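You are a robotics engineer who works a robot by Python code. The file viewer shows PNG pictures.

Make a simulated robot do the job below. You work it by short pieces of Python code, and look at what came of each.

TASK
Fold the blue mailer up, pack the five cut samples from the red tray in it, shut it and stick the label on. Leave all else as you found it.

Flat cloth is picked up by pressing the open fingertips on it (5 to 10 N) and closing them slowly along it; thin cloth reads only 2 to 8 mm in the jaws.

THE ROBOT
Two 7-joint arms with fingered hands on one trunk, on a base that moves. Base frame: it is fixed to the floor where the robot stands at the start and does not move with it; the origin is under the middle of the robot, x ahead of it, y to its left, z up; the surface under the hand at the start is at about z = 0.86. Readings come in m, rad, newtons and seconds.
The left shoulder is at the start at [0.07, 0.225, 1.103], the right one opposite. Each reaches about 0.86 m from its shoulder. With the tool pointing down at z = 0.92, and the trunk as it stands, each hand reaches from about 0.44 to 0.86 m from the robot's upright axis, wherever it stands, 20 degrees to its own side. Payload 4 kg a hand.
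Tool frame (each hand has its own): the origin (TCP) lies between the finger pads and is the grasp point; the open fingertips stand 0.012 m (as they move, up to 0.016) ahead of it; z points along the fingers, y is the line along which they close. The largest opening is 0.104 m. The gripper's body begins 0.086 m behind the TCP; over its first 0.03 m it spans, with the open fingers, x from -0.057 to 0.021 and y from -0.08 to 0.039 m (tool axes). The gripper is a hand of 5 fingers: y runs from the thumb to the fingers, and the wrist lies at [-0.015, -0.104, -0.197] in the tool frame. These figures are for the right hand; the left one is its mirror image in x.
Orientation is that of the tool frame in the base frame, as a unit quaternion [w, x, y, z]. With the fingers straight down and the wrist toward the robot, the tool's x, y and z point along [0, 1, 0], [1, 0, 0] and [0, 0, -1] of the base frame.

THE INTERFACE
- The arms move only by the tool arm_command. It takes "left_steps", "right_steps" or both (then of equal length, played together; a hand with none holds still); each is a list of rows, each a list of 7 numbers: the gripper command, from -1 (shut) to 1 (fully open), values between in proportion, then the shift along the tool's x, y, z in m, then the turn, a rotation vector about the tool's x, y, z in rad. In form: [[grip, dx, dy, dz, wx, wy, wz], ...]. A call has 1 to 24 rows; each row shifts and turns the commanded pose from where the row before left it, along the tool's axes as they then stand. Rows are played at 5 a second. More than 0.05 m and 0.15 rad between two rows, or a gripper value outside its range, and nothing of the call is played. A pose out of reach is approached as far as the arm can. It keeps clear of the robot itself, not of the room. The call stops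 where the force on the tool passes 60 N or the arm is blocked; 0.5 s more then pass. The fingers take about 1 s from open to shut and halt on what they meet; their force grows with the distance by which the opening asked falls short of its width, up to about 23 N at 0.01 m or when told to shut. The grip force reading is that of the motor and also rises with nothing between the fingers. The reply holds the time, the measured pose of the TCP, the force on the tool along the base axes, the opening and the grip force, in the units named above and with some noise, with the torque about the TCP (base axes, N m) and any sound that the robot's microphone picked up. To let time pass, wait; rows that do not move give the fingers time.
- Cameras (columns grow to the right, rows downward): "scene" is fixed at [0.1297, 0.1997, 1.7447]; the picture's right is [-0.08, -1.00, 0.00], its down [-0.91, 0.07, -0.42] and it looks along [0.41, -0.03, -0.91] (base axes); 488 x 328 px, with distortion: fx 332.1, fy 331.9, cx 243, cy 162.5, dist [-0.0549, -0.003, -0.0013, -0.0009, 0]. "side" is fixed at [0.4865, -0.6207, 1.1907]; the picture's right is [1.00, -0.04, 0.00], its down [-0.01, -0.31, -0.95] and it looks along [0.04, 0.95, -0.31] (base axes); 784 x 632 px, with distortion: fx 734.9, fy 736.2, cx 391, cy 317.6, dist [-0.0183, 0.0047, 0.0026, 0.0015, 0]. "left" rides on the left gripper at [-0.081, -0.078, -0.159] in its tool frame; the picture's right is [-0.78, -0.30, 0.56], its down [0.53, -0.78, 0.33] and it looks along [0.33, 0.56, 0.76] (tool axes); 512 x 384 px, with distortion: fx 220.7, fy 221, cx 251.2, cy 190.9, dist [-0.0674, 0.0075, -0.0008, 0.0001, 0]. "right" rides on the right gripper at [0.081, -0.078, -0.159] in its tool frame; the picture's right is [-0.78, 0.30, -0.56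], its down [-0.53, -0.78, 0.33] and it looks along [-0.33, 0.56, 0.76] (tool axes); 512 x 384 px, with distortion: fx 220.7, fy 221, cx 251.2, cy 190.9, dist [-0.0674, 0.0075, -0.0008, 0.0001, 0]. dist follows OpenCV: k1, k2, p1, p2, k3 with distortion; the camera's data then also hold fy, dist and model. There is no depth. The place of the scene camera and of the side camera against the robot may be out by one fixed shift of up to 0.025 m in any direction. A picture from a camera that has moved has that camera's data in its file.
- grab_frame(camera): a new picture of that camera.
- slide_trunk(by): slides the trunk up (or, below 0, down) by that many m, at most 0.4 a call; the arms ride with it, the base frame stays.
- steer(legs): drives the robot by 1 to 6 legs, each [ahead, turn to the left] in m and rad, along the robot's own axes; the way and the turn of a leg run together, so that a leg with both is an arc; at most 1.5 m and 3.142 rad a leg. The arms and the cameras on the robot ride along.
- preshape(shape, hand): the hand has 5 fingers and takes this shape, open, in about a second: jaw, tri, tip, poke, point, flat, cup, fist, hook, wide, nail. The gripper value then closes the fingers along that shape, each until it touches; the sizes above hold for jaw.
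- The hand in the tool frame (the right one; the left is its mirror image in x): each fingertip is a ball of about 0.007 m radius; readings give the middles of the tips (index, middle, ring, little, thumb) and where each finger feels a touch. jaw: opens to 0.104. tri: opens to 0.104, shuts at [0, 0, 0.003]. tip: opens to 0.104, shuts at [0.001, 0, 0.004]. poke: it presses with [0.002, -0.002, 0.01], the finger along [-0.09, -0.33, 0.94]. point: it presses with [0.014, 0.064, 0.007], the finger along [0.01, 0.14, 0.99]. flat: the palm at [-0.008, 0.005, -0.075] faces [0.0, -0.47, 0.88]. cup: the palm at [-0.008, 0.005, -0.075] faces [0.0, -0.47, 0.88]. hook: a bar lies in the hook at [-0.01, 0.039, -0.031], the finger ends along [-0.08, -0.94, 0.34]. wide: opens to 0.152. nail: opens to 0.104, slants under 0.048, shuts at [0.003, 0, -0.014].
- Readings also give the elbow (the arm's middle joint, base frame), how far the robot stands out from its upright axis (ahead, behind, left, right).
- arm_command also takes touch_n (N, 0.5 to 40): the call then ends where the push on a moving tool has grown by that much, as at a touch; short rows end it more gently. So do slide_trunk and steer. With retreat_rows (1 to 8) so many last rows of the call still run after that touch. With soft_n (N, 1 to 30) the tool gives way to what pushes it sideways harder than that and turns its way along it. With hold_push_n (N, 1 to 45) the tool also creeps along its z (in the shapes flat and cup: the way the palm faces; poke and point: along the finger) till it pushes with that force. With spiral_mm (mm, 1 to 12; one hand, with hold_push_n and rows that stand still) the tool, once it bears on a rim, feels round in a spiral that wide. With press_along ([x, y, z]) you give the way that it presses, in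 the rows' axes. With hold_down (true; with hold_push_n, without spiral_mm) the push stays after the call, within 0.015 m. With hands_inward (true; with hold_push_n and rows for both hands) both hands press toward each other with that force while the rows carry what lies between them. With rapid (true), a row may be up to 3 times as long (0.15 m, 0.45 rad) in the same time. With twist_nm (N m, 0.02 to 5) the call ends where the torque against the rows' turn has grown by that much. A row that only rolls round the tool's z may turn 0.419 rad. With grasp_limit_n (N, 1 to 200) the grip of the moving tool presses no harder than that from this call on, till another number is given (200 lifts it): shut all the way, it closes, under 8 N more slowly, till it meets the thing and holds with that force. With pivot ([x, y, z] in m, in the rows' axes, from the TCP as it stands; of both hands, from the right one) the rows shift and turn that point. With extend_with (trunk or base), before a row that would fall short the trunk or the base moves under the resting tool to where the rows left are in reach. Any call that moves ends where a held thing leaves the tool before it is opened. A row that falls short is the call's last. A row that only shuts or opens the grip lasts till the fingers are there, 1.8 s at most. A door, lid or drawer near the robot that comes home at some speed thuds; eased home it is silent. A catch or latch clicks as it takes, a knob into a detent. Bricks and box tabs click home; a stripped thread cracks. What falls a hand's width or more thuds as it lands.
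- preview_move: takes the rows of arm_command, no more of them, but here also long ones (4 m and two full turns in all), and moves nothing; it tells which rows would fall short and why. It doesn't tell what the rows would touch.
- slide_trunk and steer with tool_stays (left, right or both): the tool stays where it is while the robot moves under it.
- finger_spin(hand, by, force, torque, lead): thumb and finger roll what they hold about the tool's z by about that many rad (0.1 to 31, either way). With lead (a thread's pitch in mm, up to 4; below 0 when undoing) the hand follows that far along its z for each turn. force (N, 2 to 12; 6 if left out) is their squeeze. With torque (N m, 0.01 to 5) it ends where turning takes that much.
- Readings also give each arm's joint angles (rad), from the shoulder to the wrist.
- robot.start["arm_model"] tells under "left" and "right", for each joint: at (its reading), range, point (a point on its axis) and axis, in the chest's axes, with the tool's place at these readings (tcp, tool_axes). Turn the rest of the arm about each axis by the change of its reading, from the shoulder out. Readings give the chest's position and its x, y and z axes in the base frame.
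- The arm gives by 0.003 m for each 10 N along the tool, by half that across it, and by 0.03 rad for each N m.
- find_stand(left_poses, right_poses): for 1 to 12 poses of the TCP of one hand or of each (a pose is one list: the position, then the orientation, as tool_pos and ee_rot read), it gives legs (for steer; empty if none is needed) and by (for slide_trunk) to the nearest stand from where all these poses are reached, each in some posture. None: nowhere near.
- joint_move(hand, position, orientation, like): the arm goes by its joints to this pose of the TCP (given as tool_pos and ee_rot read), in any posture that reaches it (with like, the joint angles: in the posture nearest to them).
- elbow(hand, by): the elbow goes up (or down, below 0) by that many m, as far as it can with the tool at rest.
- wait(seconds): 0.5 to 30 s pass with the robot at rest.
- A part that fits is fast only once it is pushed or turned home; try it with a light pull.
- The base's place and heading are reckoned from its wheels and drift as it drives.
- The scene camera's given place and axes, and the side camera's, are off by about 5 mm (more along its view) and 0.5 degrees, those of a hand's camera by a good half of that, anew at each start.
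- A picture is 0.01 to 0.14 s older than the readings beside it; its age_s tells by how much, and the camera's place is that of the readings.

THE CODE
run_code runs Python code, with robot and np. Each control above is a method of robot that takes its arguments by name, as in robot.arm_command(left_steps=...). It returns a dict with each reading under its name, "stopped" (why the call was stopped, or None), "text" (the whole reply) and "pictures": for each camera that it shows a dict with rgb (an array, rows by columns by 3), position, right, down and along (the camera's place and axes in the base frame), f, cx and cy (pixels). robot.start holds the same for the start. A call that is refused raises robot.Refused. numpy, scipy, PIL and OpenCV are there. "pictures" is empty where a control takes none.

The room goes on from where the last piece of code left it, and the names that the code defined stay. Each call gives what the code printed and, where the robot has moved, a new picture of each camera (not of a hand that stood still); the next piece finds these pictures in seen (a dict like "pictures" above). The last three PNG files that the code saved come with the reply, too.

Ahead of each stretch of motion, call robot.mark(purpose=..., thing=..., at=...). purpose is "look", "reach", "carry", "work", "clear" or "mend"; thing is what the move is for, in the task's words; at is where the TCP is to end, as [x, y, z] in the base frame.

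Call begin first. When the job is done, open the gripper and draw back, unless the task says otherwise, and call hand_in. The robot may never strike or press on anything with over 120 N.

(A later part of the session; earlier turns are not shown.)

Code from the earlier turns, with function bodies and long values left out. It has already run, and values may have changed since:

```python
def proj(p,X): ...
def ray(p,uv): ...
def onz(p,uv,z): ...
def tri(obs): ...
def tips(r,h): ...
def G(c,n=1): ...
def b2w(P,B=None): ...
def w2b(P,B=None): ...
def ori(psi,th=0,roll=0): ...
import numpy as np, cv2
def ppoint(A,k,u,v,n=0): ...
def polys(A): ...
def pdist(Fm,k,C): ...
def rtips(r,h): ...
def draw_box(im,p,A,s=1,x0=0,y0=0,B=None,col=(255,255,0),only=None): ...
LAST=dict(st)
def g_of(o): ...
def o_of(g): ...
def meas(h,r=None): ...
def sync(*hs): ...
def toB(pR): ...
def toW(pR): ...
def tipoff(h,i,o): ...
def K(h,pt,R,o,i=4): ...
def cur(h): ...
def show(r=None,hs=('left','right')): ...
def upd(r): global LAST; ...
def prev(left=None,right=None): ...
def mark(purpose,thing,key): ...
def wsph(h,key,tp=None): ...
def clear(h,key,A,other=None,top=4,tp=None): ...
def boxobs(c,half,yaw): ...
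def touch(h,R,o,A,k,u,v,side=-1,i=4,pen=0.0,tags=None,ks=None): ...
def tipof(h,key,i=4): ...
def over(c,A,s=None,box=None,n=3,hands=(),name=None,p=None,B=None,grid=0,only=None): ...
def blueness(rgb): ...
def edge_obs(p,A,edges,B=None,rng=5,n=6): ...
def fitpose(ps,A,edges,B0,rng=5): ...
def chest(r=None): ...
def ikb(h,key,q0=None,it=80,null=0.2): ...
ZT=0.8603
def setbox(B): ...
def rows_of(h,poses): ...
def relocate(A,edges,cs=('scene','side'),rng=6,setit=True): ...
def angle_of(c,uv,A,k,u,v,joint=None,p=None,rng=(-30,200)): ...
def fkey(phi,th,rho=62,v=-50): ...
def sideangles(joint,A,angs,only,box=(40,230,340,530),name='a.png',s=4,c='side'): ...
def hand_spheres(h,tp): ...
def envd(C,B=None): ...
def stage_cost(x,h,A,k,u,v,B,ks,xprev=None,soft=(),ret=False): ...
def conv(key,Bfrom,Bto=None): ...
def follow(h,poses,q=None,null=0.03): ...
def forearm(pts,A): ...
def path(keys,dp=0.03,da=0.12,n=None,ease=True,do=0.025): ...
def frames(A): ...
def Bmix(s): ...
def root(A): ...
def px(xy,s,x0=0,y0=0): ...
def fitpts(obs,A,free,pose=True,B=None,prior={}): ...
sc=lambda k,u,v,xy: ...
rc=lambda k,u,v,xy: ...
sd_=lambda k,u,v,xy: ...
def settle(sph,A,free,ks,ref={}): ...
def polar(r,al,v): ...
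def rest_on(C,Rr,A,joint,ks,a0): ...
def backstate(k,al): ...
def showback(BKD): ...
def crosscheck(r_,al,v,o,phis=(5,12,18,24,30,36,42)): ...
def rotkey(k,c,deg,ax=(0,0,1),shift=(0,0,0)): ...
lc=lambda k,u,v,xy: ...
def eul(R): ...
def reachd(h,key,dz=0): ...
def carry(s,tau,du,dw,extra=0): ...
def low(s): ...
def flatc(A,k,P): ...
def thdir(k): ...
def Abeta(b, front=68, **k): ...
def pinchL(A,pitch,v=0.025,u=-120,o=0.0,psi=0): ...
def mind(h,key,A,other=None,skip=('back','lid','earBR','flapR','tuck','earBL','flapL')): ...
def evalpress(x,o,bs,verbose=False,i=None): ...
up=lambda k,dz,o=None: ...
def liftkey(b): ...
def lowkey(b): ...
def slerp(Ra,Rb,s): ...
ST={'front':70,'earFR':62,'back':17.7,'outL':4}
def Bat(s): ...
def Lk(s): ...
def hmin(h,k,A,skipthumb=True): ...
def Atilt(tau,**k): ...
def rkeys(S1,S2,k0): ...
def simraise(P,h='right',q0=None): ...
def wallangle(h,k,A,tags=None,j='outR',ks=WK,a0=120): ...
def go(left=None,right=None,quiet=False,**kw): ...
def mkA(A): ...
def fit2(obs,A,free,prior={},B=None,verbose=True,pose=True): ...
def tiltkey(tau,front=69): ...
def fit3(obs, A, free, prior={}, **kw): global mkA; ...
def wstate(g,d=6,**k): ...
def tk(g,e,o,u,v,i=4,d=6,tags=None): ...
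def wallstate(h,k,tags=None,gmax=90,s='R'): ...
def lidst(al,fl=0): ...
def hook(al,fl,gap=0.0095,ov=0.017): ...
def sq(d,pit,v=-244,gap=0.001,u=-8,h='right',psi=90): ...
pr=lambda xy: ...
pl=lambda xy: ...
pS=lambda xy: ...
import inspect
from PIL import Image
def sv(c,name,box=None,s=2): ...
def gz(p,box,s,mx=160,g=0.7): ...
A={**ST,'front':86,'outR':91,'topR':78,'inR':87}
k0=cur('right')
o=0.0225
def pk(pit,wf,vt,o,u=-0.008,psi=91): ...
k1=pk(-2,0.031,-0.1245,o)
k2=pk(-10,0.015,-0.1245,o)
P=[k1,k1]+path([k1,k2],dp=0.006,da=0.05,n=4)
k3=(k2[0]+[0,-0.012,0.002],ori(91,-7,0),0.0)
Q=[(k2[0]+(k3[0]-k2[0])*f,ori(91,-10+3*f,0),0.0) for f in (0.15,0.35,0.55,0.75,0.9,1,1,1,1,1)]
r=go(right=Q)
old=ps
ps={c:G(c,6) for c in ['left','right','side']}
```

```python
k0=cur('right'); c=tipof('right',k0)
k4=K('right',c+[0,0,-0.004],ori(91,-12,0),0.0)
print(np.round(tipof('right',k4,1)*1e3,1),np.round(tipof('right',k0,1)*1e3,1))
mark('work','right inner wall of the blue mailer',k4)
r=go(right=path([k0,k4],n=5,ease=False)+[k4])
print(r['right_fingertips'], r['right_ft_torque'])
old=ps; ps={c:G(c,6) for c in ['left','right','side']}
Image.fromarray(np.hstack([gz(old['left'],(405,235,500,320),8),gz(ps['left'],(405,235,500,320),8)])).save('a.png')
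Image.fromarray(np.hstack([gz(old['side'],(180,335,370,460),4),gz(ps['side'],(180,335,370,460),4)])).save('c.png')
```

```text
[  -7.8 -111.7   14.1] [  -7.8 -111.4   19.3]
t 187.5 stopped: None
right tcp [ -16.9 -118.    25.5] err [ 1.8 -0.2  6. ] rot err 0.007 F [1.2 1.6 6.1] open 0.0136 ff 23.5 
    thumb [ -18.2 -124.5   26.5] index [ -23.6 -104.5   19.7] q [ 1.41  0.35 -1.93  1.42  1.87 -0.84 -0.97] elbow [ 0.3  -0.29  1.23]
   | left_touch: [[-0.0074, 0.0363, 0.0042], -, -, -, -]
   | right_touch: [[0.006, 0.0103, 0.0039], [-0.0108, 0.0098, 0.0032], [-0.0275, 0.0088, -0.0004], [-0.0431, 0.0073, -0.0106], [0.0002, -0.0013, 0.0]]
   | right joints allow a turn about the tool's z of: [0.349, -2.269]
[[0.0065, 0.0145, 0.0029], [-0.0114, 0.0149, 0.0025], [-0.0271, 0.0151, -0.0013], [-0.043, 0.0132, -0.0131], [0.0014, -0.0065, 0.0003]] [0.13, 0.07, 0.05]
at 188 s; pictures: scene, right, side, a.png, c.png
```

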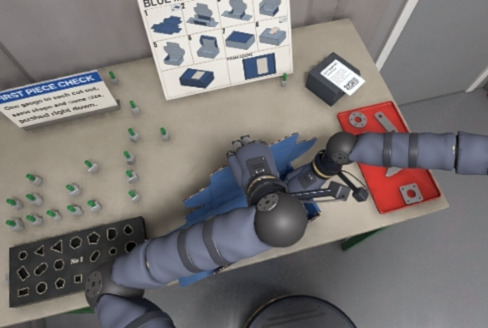

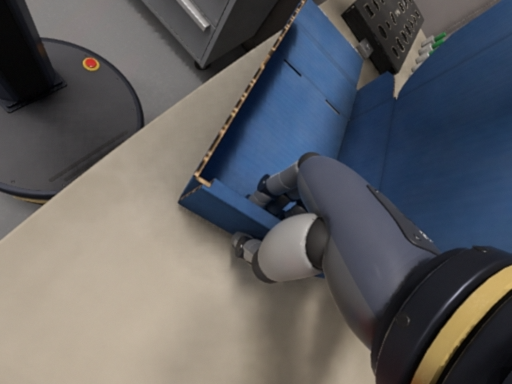

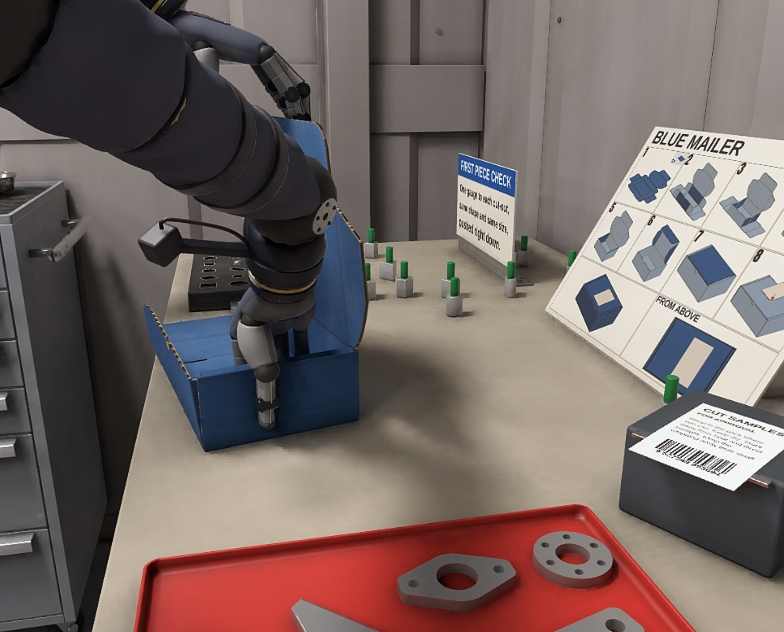

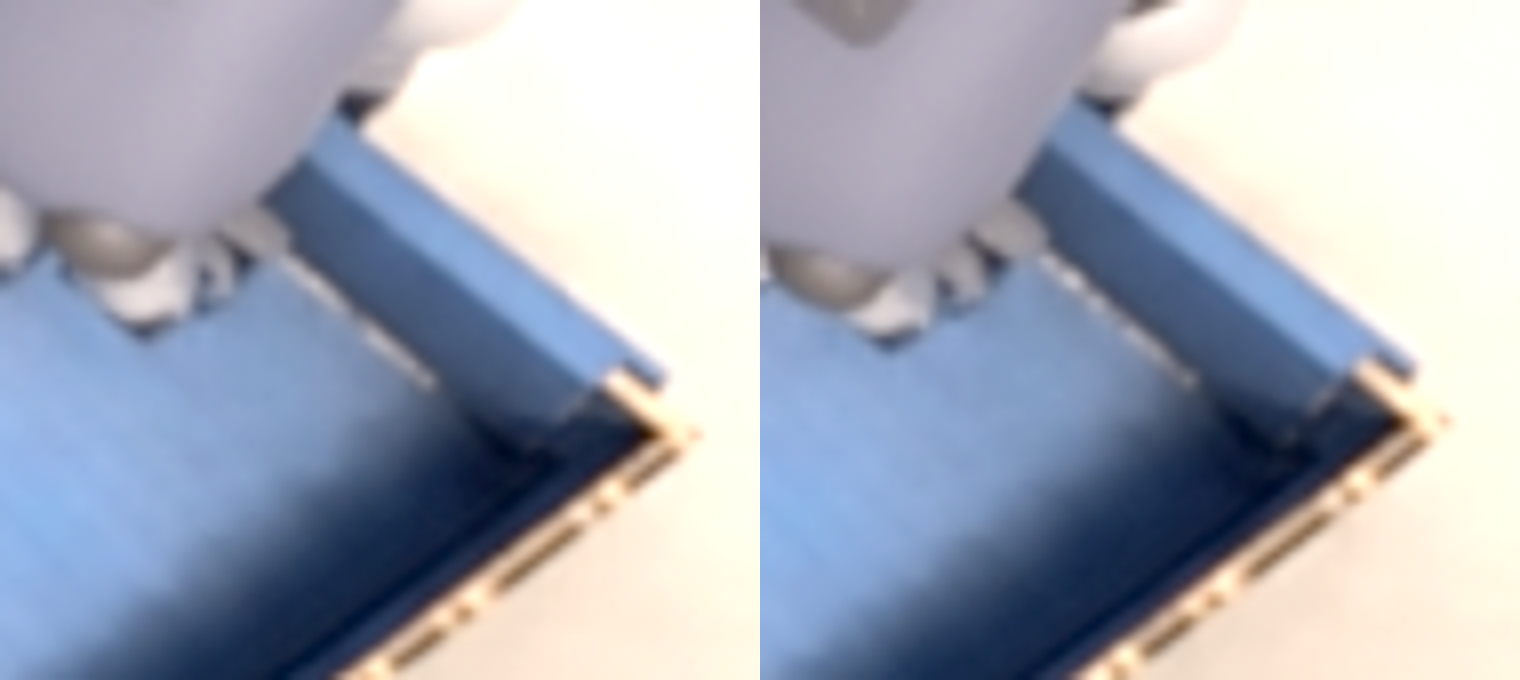

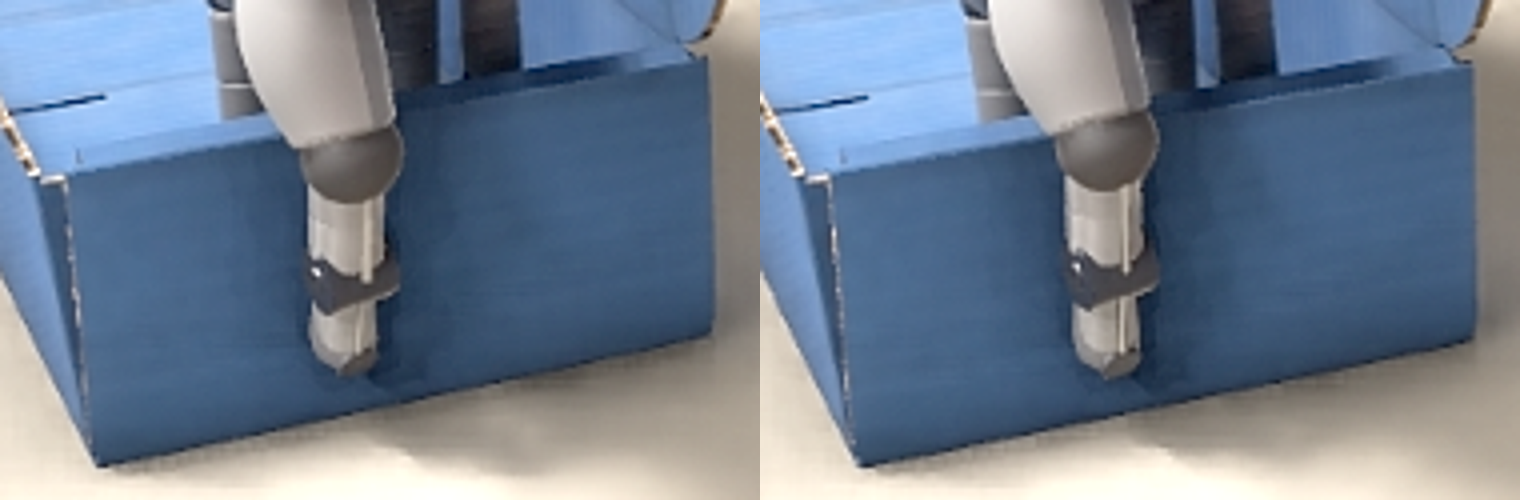

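```python
k0=cur('right')
mark('work','right inner wall of the blue mailer',k0)
pa=[float(x) for x in k0[1].T@np.array([0,0,-1.])]
r=go(right=[k0]*7,hold_push_n=22,press_along=pa)
print(r['right_fingertips'], r['right_ft_torque'])
old=ps; ps={c:G(c,6) for c in ['left','right','side']}
Image.fromarray(np.hstack([gz(old['left'],(405,235,500,320),8),gz(ps['left'],(405,235,500,320),8)])).save('a.png')
Image.fromarray(np.hstack([gz(old['side'],(180,335,370,460),4),gz(ps['side'],(180,335,370,460),4)])).save('c.png')
```

```text
t 189.4 stopped: None
right tcp [ -17.6 -116.9   21.5] err [ 1.1  1.  10.5] rot err 0.011 F [-1.1 -1.4 20.2] open 0.0135 ff 23.8 
    thumb [ -18.9 -123.3   22.5] index [ -23.7 -106.    16.2] q [ 1.4   0.35 -1.93  1.4   1.87 -0.84 -0.98] elbow [ 0.3  -0.29  1.23]
   | left_mean force: [0.26, 0.23, -0.09]
   | left_touch: [[-0.0065, 0.0364, 0.0035], -, -, -, -]
   | right_mean force: [-1.04, -2.1, 18.67]
   | right_touch: [[0.0066, 0.0079, 0.0032], [-0.0104, 0.0079, 0.0024], [-0.0269, 0.0082, -0.0002], -, [0.0013, -0.0026, 0.0007]]
   | right joints allow a turn about the tool's z of: [0.349, -2.094]
[[0.006, 0.0118, 0.003], [-0.0104, 0.0132, 0.0018], [-0.0269, 0.0143, -0.0012], [-0.0429, 0.0116, -0.013], [0.0014, -0.0065, 0.0003]] [0.18, 0.08, 0.0]
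at 189 s; pictures: scene, side, a.png, c.png
```

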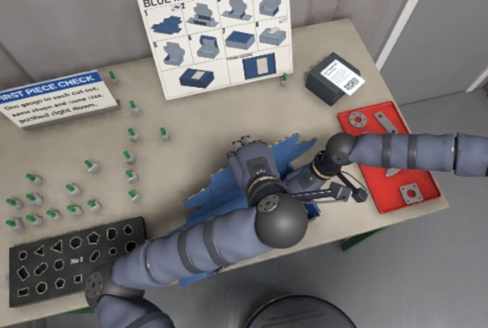

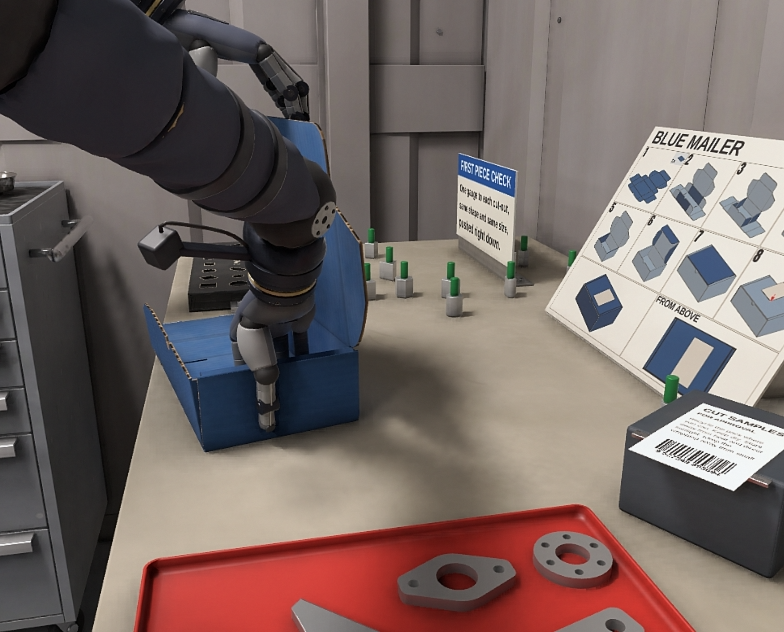

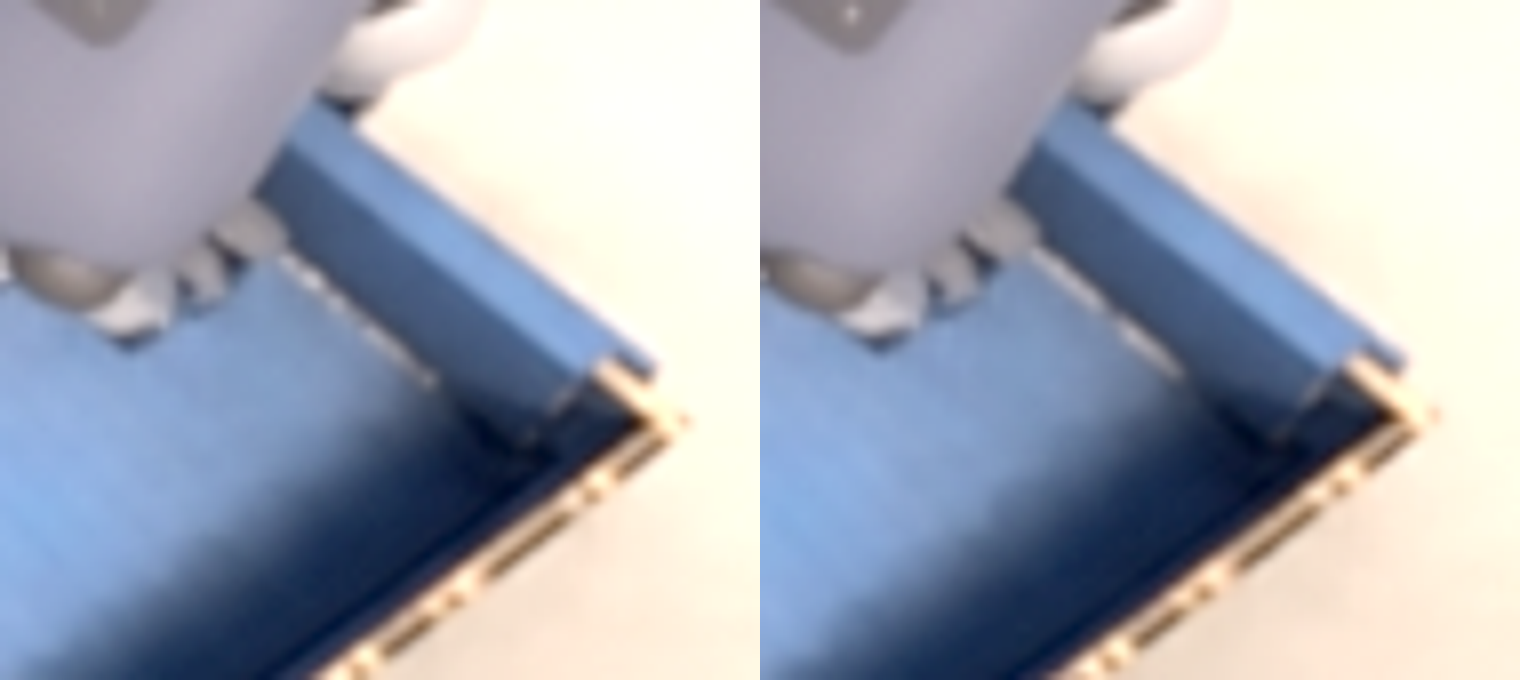

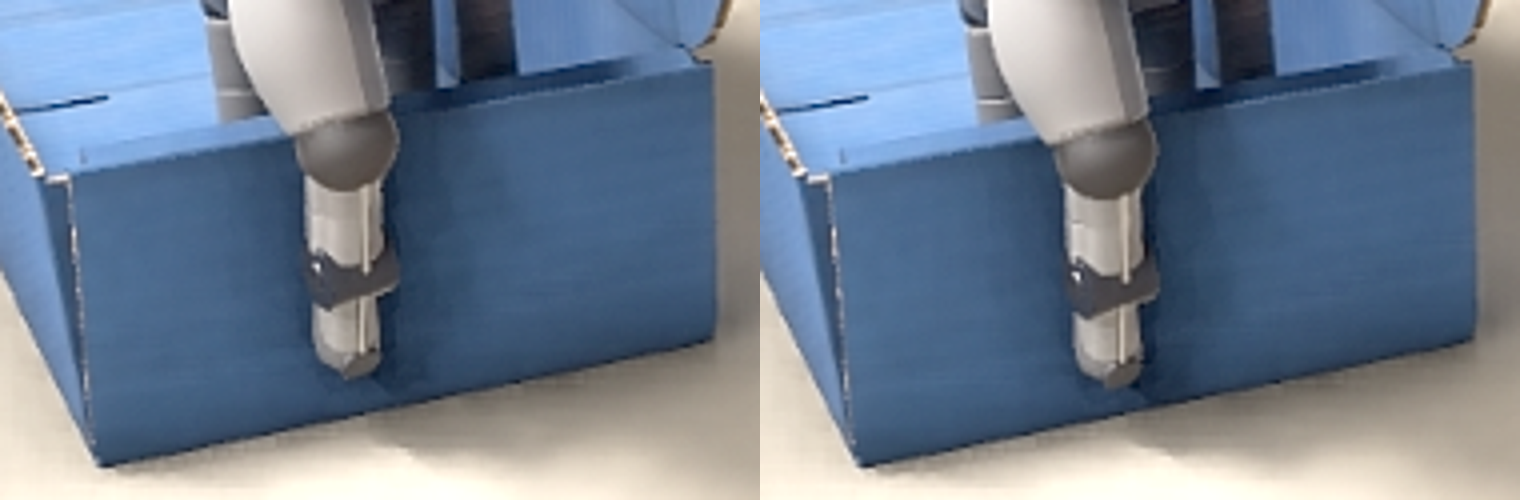

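```python
k0=cur('right'); k1=up(k0,0.007)
mark('work','right inner wall of the blue mailer',k1)
r=go(right=[up(k0,0.004),k1,k1,k1,k1,k1],grasp_limit_n=5)
print(r['right_fingertips'], r['right_ft_torque'])
old=ps; ps={c:G(c,6) for c in ['left','right','side']}
Image.fromarray(np.hstack([gz(old['left'],(405,235,500,320),8),gz(ps['left'],(405,235,500,320),8)])).save('a.png')
Image.fromarray(np.hstack([gz(old['side'],(180,335,370,460),4),gz(ps['side'],(180,335,370,460),4)])).save('c.png')
```

```text
t 190.8 stopped: None
right tcp [ -17.3 -116.8   19.1] err [1.4 1.1 1.1] rot err 0.004 F [-0.9  1.5  2.9] open 0.014 ff 5.1 
    thumb [ -17.3 -124.6   18.6] index [ -22.9 -103.5   12.3] q [ 1.4   0.35 -1.93  1.41  1.86 -0.84 -0.97] elbow [ 0.3  -0.29  1.23]
   | left_mean force: [0.07, 0.13, -0.17]
   | right_mean force: [-0.38, 0.94, 5.8]
   | right_touch: [[0.0057, 0.0087, 0.0052], [-0.0107, 0.0088, 0.0038], [-0.028, 0.0088, 0.0007], -, [0.0004, -0.0019, -0.0004]]
   | right joints allow a turn about the tool's z of: [0.349, -2.269]
[[0.0054, 0.0145, 0.0039], [-0.0115, 0.0148, 0.0019], [-0.0269, 0.0156, 0.0002], [-0.0417, 0.0128, -0.013], [0.0002, -0.0075, 0.0021]] [-0.03, 0.0, 0.02]
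at 191 s; pictures: scene, side, a.png, c.png
```

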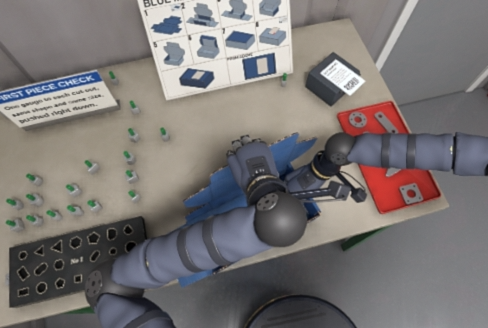

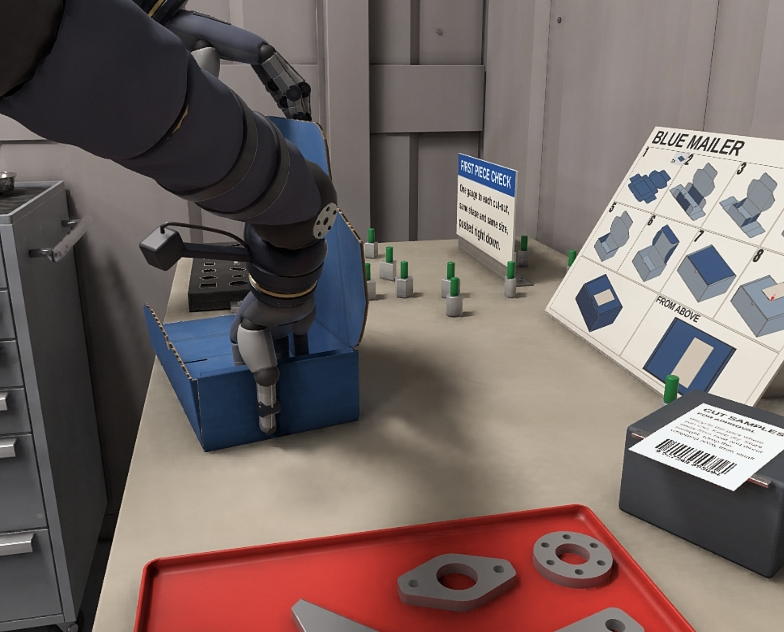

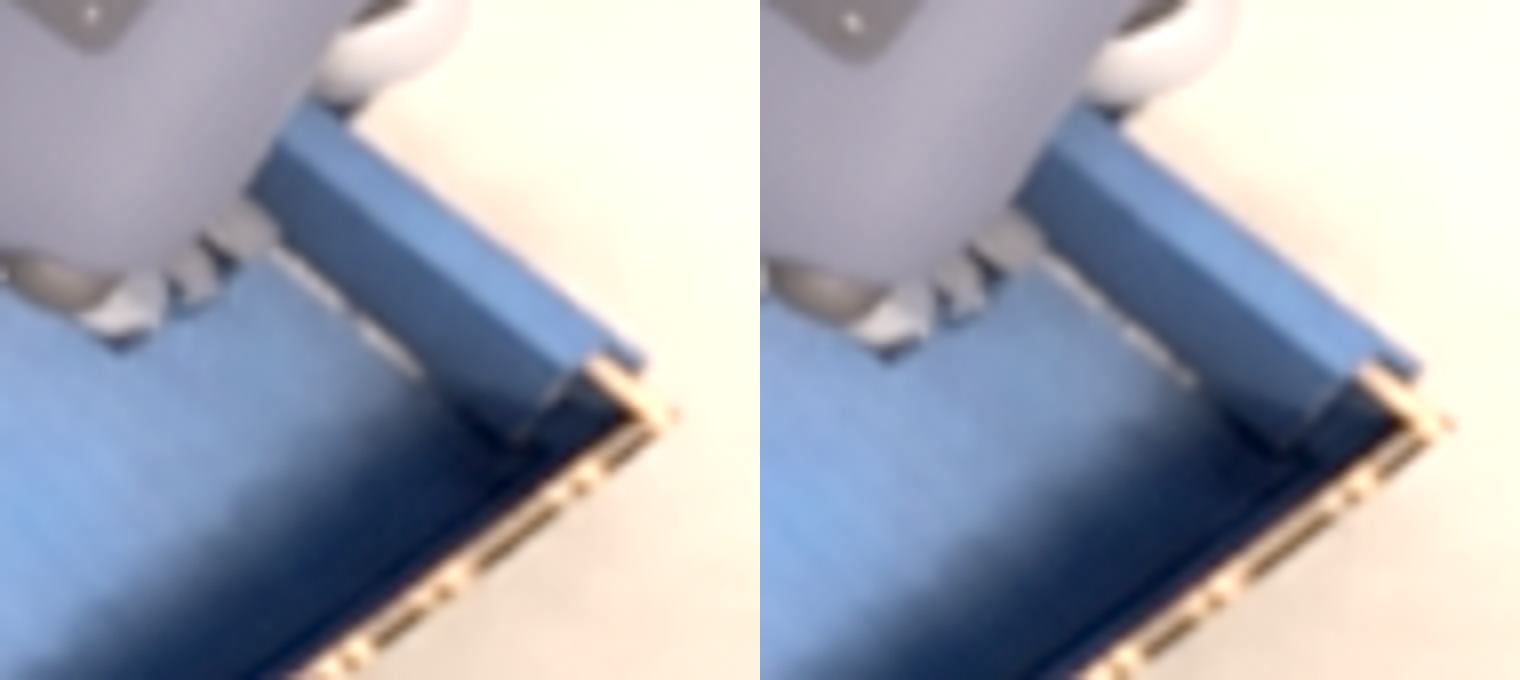

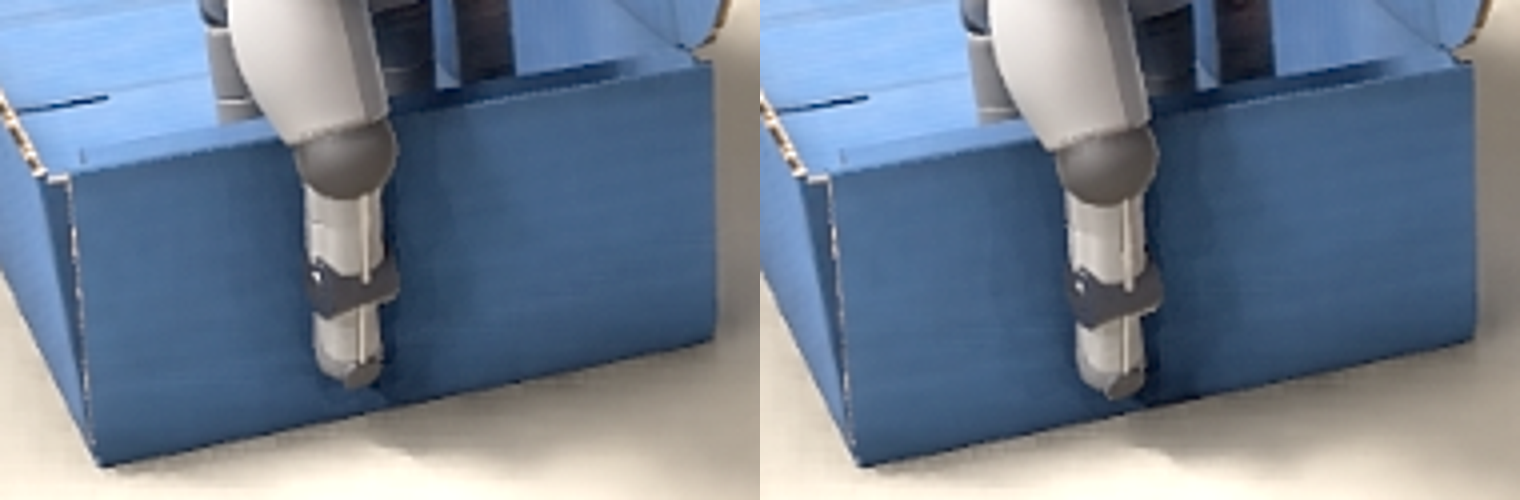

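```python
print(list(LAST.keys()))
ps={c:G(c,12) for c in ['left','right','side']}
Image.fromarray(gz(ps['right'],(170,160,250,225),14)).save('a.png')
Image.fromarray(np.hstack([gz(ps['side'],(180,360,230,395),15),gz(ps['side'],(320,335,370,370),15)])).save('b.png')
Image.fromarray(gz(ps['left'],(425,240,495,305),16,mx=200,g=0.6)).save('c.png')
```

```text
['stopped', 'text', 'time_s', 'left_tool_pos', 'left_ee_rot', 'left_contact_force', 'left_mean force', 'left_ft_torque', 'left_opening', 'left_finger_force', 'left_shape', 'left_fingertips', 'left_joint angles', 'left_elbow', 'right_tool_pos', 'right_ee_rot', 'right_contact_force', 'right_mean force', 'right_ft_torque', 'right_opening', 'right_finger_force', 'right_shape', 'right_fingertips', 'right_touch', 'right_joint angles', 'right_elbow', "right joints allow a turn about the tool's z of", 'trunk travel left (down, up)', 'robot x, y, heading', 'stands out', 'chest position', 'chest axes', 'pictures']
at 191 s; pictures: a.png, b.png, c.png
```

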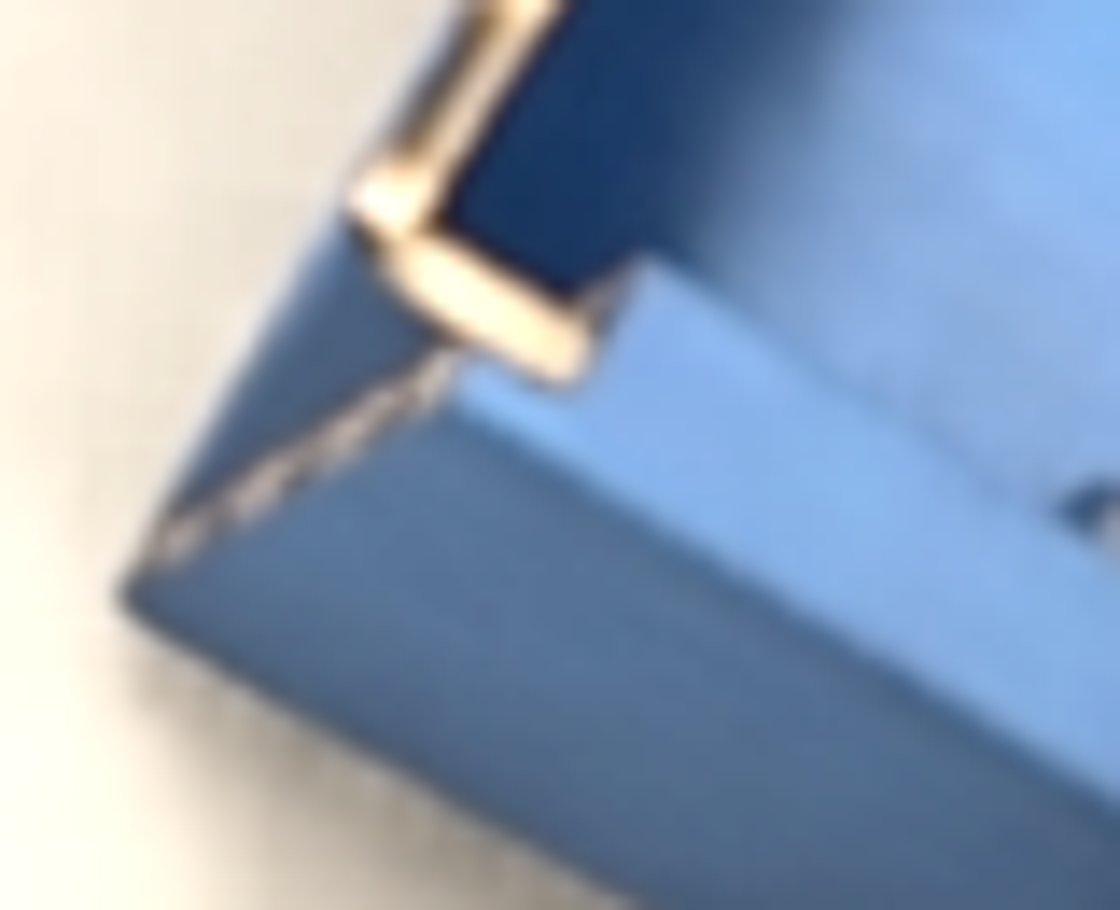

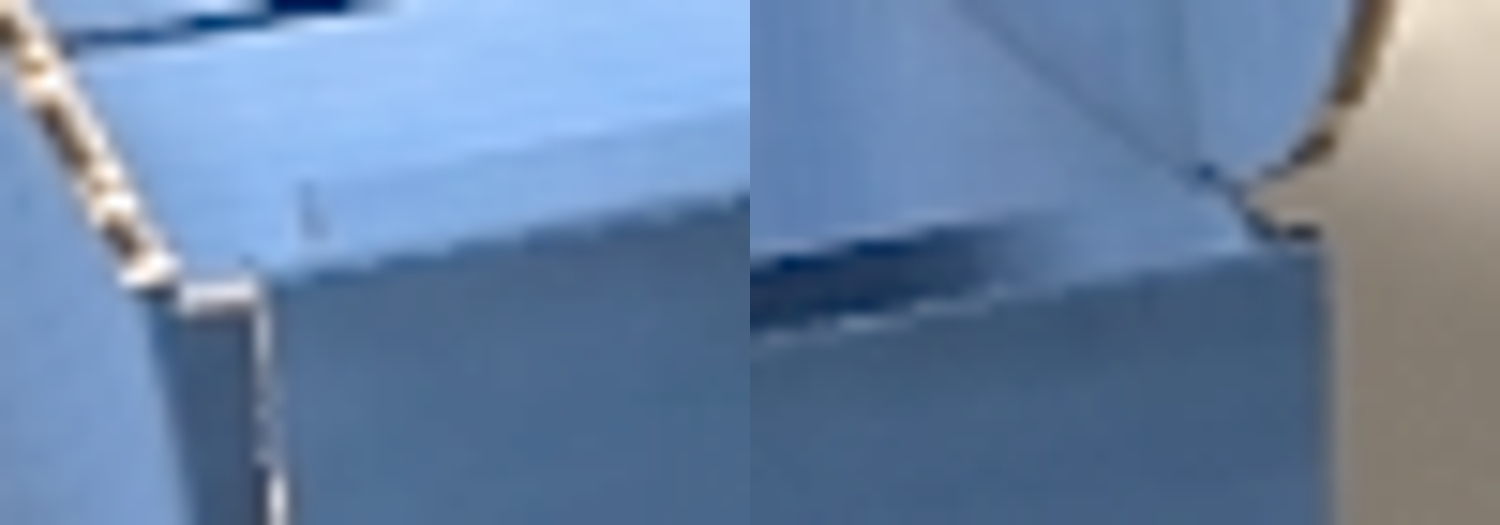

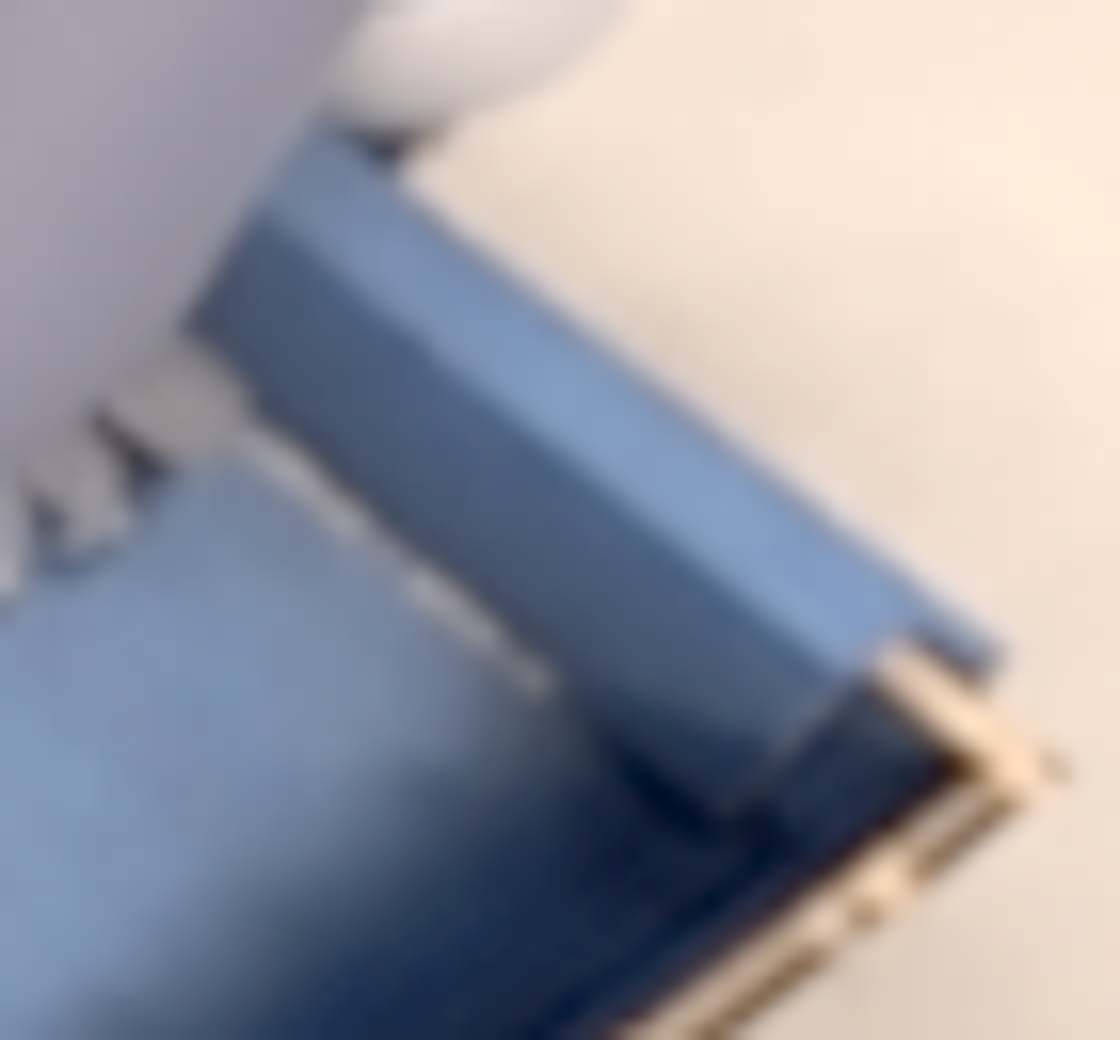

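```python
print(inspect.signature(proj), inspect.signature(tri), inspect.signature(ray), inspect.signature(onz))
R_=lambda x,y:(170+x/14-0.5,160+y/14-0.5)
S1=lambda x,y:(180+x/15-0.5,360+y/15-0.5)
L_=lambda x,y:(425+x/16-0.5,240+y/16-0.5)
def tri2(obs):
    M=np.zeros((3,3)); b=np.zeros(3); rs=[]
    for c,uv in obs:
        p=ps[c]; d=np.array(ray(p,uv)).reshape(-1)[-3:]; d=d/np.linalg.norm(d); o=np.array(p['position']); Pm=np.eye(3)-np.outer(d,d); M+=Pm; b+=Pm@o; rs.append((Pm,o))
    X=np.linalg.solve(M,b); return np.round(w2b(X)*1e3,1),[round(float(np.linalg.norm(Pm@(X-o))*1e3),1) for Pm,o in rs]
print(ray(ps['right'],(200,180)))
print('inner corner',tri2([('right',R_(648,255)),('side',S1(305,183))]))
print('outer corner',tri2([('right',R_(440,398)),('side',S1(262,285))]))
print('front wall top corner',tri2([('right',R_(385,200)),('side',S1(150,272))]))
print('bottom corner', np.round(w2b(onz(ps['right'],R_(118,598),ZT))*1e3,1))
print('cam',np.round(w2b(ps['left']['position'])*1e3),np.round(w2b(ps['right']['position'])*1e3))
```

```text
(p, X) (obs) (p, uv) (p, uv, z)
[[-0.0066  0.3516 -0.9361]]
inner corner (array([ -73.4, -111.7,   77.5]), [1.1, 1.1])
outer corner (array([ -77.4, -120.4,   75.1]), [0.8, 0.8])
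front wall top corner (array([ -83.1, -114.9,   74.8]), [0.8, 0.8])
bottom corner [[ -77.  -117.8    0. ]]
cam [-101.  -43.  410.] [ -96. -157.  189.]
at 191 s; pictures: none, as the robot has not moved
```

```python
kR=(toB(meas('right'))[0],cur('right')[1],0.008)
C,Rr,T=wsph('right',kR); print(len(C),sorted(set(T)))
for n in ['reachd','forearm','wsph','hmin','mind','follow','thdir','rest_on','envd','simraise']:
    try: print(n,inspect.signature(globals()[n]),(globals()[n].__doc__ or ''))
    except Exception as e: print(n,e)
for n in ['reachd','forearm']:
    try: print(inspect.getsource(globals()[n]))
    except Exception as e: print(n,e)
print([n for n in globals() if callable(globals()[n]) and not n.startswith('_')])
print(robot.start['arm_model']['left'])
```

```text
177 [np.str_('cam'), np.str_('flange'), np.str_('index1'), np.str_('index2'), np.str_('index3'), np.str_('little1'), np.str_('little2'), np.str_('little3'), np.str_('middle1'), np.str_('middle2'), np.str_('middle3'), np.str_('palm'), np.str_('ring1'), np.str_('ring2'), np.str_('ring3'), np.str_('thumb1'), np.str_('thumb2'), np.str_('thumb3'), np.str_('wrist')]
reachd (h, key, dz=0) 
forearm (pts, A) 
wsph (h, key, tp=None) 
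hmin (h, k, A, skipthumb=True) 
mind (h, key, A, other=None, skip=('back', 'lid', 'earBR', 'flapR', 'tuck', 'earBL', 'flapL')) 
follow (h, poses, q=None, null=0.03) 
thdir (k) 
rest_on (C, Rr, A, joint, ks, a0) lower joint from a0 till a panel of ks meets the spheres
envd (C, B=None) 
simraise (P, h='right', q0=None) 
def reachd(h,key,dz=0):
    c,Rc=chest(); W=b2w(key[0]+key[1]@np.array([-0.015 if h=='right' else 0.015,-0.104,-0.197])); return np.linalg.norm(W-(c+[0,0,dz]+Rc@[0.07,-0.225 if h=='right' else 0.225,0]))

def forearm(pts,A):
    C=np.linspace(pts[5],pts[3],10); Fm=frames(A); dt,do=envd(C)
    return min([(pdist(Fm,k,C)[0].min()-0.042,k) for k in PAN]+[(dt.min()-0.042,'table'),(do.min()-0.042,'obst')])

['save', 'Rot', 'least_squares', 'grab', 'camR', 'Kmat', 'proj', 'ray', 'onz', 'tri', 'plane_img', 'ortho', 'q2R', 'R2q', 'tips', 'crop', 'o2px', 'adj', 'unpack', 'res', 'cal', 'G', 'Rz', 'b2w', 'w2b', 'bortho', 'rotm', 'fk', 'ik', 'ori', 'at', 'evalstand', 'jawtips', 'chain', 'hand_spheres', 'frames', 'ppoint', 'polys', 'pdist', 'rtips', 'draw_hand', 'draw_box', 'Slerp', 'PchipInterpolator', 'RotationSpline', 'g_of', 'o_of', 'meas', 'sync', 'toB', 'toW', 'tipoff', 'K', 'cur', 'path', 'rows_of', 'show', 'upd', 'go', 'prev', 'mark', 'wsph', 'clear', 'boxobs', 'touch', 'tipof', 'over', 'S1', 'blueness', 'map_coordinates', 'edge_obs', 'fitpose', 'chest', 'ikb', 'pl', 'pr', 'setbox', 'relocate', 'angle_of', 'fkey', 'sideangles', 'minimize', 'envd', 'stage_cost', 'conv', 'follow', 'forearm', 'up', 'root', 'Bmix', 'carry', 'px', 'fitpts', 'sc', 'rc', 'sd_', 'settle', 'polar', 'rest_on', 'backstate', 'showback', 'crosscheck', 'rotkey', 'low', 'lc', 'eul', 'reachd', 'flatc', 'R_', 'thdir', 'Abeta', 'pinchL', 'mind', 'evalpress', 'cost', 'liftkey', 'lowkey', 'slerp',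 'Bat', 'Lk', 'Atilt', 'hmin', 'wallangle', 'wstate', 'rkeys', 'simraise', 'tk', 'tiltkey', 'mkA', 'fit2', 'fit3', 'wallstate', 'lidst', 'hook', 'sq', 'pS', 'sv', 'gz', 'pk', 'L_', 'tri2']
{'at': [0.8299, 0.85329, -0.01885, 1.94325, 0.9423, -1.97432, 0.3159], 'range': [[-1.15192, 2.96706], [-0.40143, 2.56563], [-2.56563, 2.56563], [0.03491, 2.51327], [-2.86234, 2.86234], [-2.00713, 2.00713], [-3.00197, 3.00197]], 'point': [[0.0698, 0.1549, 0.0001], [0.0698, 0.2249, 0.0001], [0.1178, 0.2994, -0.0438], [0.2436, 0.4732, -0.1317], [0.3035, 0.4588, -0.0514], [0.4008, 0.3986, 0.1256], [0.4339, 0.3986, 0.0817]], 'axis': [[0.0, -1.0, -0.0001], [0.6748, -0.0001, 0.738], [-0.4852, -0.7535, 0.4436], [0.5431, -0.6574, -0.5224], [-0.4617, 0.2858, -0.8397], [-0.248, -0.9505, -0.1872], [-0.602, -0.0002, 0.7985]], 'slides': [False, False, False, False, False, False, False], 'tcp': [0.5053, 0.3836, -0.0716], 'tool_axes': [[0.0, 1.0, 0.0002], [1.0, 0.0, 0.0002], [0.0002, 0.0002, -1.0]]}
at 191 s; pictures: none, as the robot has not moved
```

```python
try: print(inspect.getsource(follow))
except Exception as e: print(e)
ST.update({'front':85.3,'outR':90,'topR':75,'inR':105}); A=dict(ST)
out=follow('left',[cur('left')]); print(type(out),out if len(str(out))<900 else str(out)[:900])
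C2,R2,T2=wsph('right',kR)
def pressL(psi,pit,rol,o=0.0,i=0,u=-0.063):
    return K('left',np.array([u,-0.1125,0.0775+0.007]),ori(psi,pit,rol),o,i)
res_=[]
for o in (0.0,0.03,0.06):
 for psi in range(-90,11,15):
  for pit in range(-10,51,15):
   for rol in range(-45,46,15):
    k=pressL(psi,pit,rol,o); C,Rr,T=wsph('left',k)
    d=(np.linalg.norm(C[:,None]-C2[None],axis=2)-Rr[:,None]-R2[None]).min()
    m=T!='index3'; Fm=frames(A)
    db=min((pdist(Fm,kk,C[m])[0]-Rr[m]).min() for kk in ('front','topR','inR','outR','lid','flapR','earFL'))
    res_.append((min(d,0.02)+min(db,0.004)*3,o,psi,pit,rol,round(d*1e3),round(db*1e3)))
res_.sort(reverse=True)
for x in res_[:40]: print(x)
```

```text
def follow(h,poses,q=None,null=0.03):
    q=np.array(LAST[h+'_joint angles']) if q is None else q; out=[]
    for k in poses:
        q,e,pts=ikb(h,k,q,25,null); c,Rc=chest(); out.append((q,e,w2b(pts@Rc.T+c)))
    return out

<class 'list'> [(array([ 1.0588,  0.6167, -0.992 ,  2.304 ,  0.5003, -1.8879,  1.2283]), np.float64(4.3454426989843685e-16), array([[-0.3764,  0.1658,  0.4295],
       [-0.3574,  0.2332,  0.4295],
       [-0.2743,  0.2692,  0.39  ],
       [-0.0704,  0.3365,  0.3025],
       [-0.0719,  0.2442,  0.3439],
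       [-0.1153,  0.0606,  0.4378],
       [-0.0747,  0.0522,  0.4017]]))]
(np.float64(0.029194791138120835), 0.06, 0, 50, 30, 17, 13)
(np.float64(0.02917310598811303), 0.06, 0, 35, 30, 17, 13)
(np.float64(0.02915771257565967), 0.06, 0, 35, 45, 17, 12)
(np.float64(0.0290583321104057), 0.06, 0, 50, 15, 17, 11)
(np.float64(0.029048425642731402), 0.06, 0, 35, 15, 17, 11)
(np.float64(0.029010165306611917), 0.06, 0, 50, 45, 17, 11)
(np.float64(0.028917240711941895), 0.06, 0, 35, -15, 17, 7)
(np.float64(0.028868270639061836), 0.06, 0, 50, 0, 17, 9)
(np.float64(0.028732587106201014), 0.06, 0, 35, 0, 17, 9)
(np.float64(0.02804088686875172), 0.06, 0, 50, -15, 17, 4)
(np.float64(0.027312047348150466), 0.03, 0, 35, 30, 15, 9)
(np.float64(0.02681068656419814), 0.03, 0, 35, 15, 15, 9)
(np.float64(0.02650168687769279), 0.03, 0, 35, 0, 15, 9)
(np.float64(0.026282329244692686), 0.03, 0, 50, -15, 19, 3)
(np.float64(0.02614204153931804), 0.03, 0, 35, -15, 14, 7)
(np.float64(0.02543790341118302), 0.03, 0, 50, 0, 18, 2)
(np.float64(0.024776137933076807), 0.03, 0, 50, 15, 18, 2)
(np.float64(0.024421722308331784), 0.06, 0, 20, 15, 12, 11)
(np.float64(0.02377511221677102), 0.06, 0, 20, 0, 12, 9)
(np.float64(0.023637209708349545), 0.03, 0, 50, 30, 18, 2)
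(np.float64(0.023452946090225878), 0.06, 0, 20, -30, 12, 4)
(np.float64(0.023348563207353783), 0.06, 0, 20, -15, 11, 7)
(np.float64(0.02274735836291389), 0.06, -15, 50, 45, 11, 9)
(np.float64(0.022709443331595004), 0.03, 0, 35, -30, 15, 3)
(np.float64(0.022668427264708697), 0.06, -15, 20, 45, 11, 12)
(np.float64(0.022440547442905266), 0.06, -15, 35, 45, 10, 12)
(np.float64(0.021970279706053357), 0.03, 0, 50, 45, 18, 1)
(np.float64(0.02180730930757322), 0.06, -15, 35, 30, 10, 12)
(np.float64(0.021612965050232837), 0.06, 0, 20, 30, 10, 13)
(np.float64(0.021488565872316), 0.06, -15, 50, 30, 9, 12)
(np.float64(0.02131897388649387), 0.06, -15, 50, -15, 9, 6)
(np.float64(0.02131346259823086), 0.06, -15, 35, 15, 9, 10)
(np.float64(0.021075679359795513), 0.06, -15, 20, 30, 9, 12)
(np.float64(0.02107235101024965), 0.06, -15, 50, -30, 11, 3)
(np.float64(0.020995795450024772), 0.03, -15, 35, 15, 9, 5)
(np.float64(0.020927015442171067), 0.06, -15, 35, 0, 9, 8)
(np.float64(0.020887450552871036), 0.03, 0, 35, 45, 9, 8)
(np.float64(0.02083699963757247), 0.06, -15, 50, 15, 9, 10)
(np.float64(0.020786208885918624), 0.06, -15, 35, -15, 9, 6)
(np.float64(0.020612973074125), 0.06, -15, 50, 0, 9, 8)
at 191 s; pictures: none, as the robot has not moved
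```

```python
kL=cur('left')
for e in [(-5,25,0),(-10,25,15),(-15,25,30),(-15,20,20),(-10,20,0),(-20,25,35)]:
    kp=pressL(*e,o=0.07,u=-0.062)
    k1=(kL[0]+[-0.004,-0.003,0.022],kL[1],0.07); k2=(kL[0]+[-0.05,-0.03,0.02],slerp(kL[1],kp[1],0.2) if False else kL[1],0.07)
    k3=(kp[0]+[-0.015,0.01,0.06],kp[1],0.07)
    P=path([kL,k1,k2,k3,up(kp,0.004)],dp=0.03)
    F=follow('left',P)
    print(e,len(P),np.round(F[-1][0],2),'max|j6| %.2f j4 %.2f'%(max(abs(f[0][5]) for f in F),max(f[0][3] for f in F)),'err %.4f'%max(f[1] for f in F),'elbow',np.round(b2w(F[-1][2][3]),2),clear('left',kp,A,kR,top=4))
for k in P: print(np.round(k[0]*1e3),clear('left',k,A,kR,top=3))
```

```text
(-5, 25, 0) 13 [ 1.43 -0.14 -2.25  1.98  0.51 -1.94  2.53] max|j6| 1.99 j4 2.38 err 0.0000 elbow [0.26 0.19 1.23] topR/index3 -1 inR/index3 0 outR/index3 3 earFR/index3 6
(-10, 25, 15) 13 [ 1.51 -0.23 -2.29  1.94  0.65 -1.91  2.35] max|j6| 1.98 j4 2.37 err 0.0000 elbow [0.26 0.17 1.26] topR/index3 -1 inR/index3 0 outR/index3 2 earFR/index3 5
(-15, 25, 30) 13 [ 1.53 -0.31 -2.33  1.89  0.72 -1.93  2.12] max|j6| 1.98 j4 2.37 err 0.0000 elbow [0.26 0.14 1.26] topR/index3 -1 inR/index3 0 outR/index3 3 earFR/index3 5
(-15, 20, 20) 13 [ 1.54 -0.2  -2.26  1.97  0.68 -1.85  2.2 ] max|j6| 1.98 j4 2.37 err 0.0000 elbow [0.26 0.18 1.27] topR/index3 -1 inR/index3 0 outR/index3 2 earFR/index3 5
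(-10, 20, 0) 13 [ 1.4  -0.   -2.17  2.05  0.4  -1.87  2.36] max|j6| 1.98 j4 2.39 err 0.0000 elbow [0.26 0.24 1.22] topR/index3 -1 inR/index3 0 outR/index3 2 earFR/index3 5
(-20, 25, 35) 13 [ 1.53 -0.3  -2.35  1.92  0.66 -1.93  2.02] max|j6| 1.98 j4 2.37 err 0.0000 elbow [0.26 0.15 1.26] topR/index3 -1 inR/index3 0 outR/index3 3 earFR/index3 5
[ 21.  16. 281.] tuck/index3 -2 tuck/index2 8 lid/middle3 54
[  1.   4. 288.] tuck/ring3 -0 tuck/middle2 13 lid/middle3 63
[-24. -10. 287.] tuck/ring3 22 tuck/middle2 24 lid/middle3 71
[-46. -25. 279.] tuck/middle2 42 tuck/middle3 42 lid/middle3 80
[-63. -36. 261.] tuck/ring2 59 tuck/ring3 59 other:wrist/index3 77
[-76. -45. 243.] other:wrist/index2 65 tuck/ring2 74 tuck/ring3 74
[-87. -52. 223.] other:wrist/index2 56 tuck/ring2 88 tuck/ring3 89
[-96. -59. 201.] other:flange/index3 48 tuck/ring2 103 tuck/ring3 103
[-104.  -67.  175.] other:cam/index1 29 front/thumb3 91 topR/index3 99
[-109.  -74.  147.] other:cam/index1 13 topR/index3 71 inR/index3 72
[-108.  -80.  120.] other:cam/index1 14 topR/index3 43 inR/index3 44
[-100.  -85.   93.] other:palm/ring3 14 topR/index3 16 inR/index3 17
[-95. -86.  80.] topR/index3 3 inR/index3 4 other:palm/ring3 5
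at 191 s; pictures: none, as the robot has not moved
```

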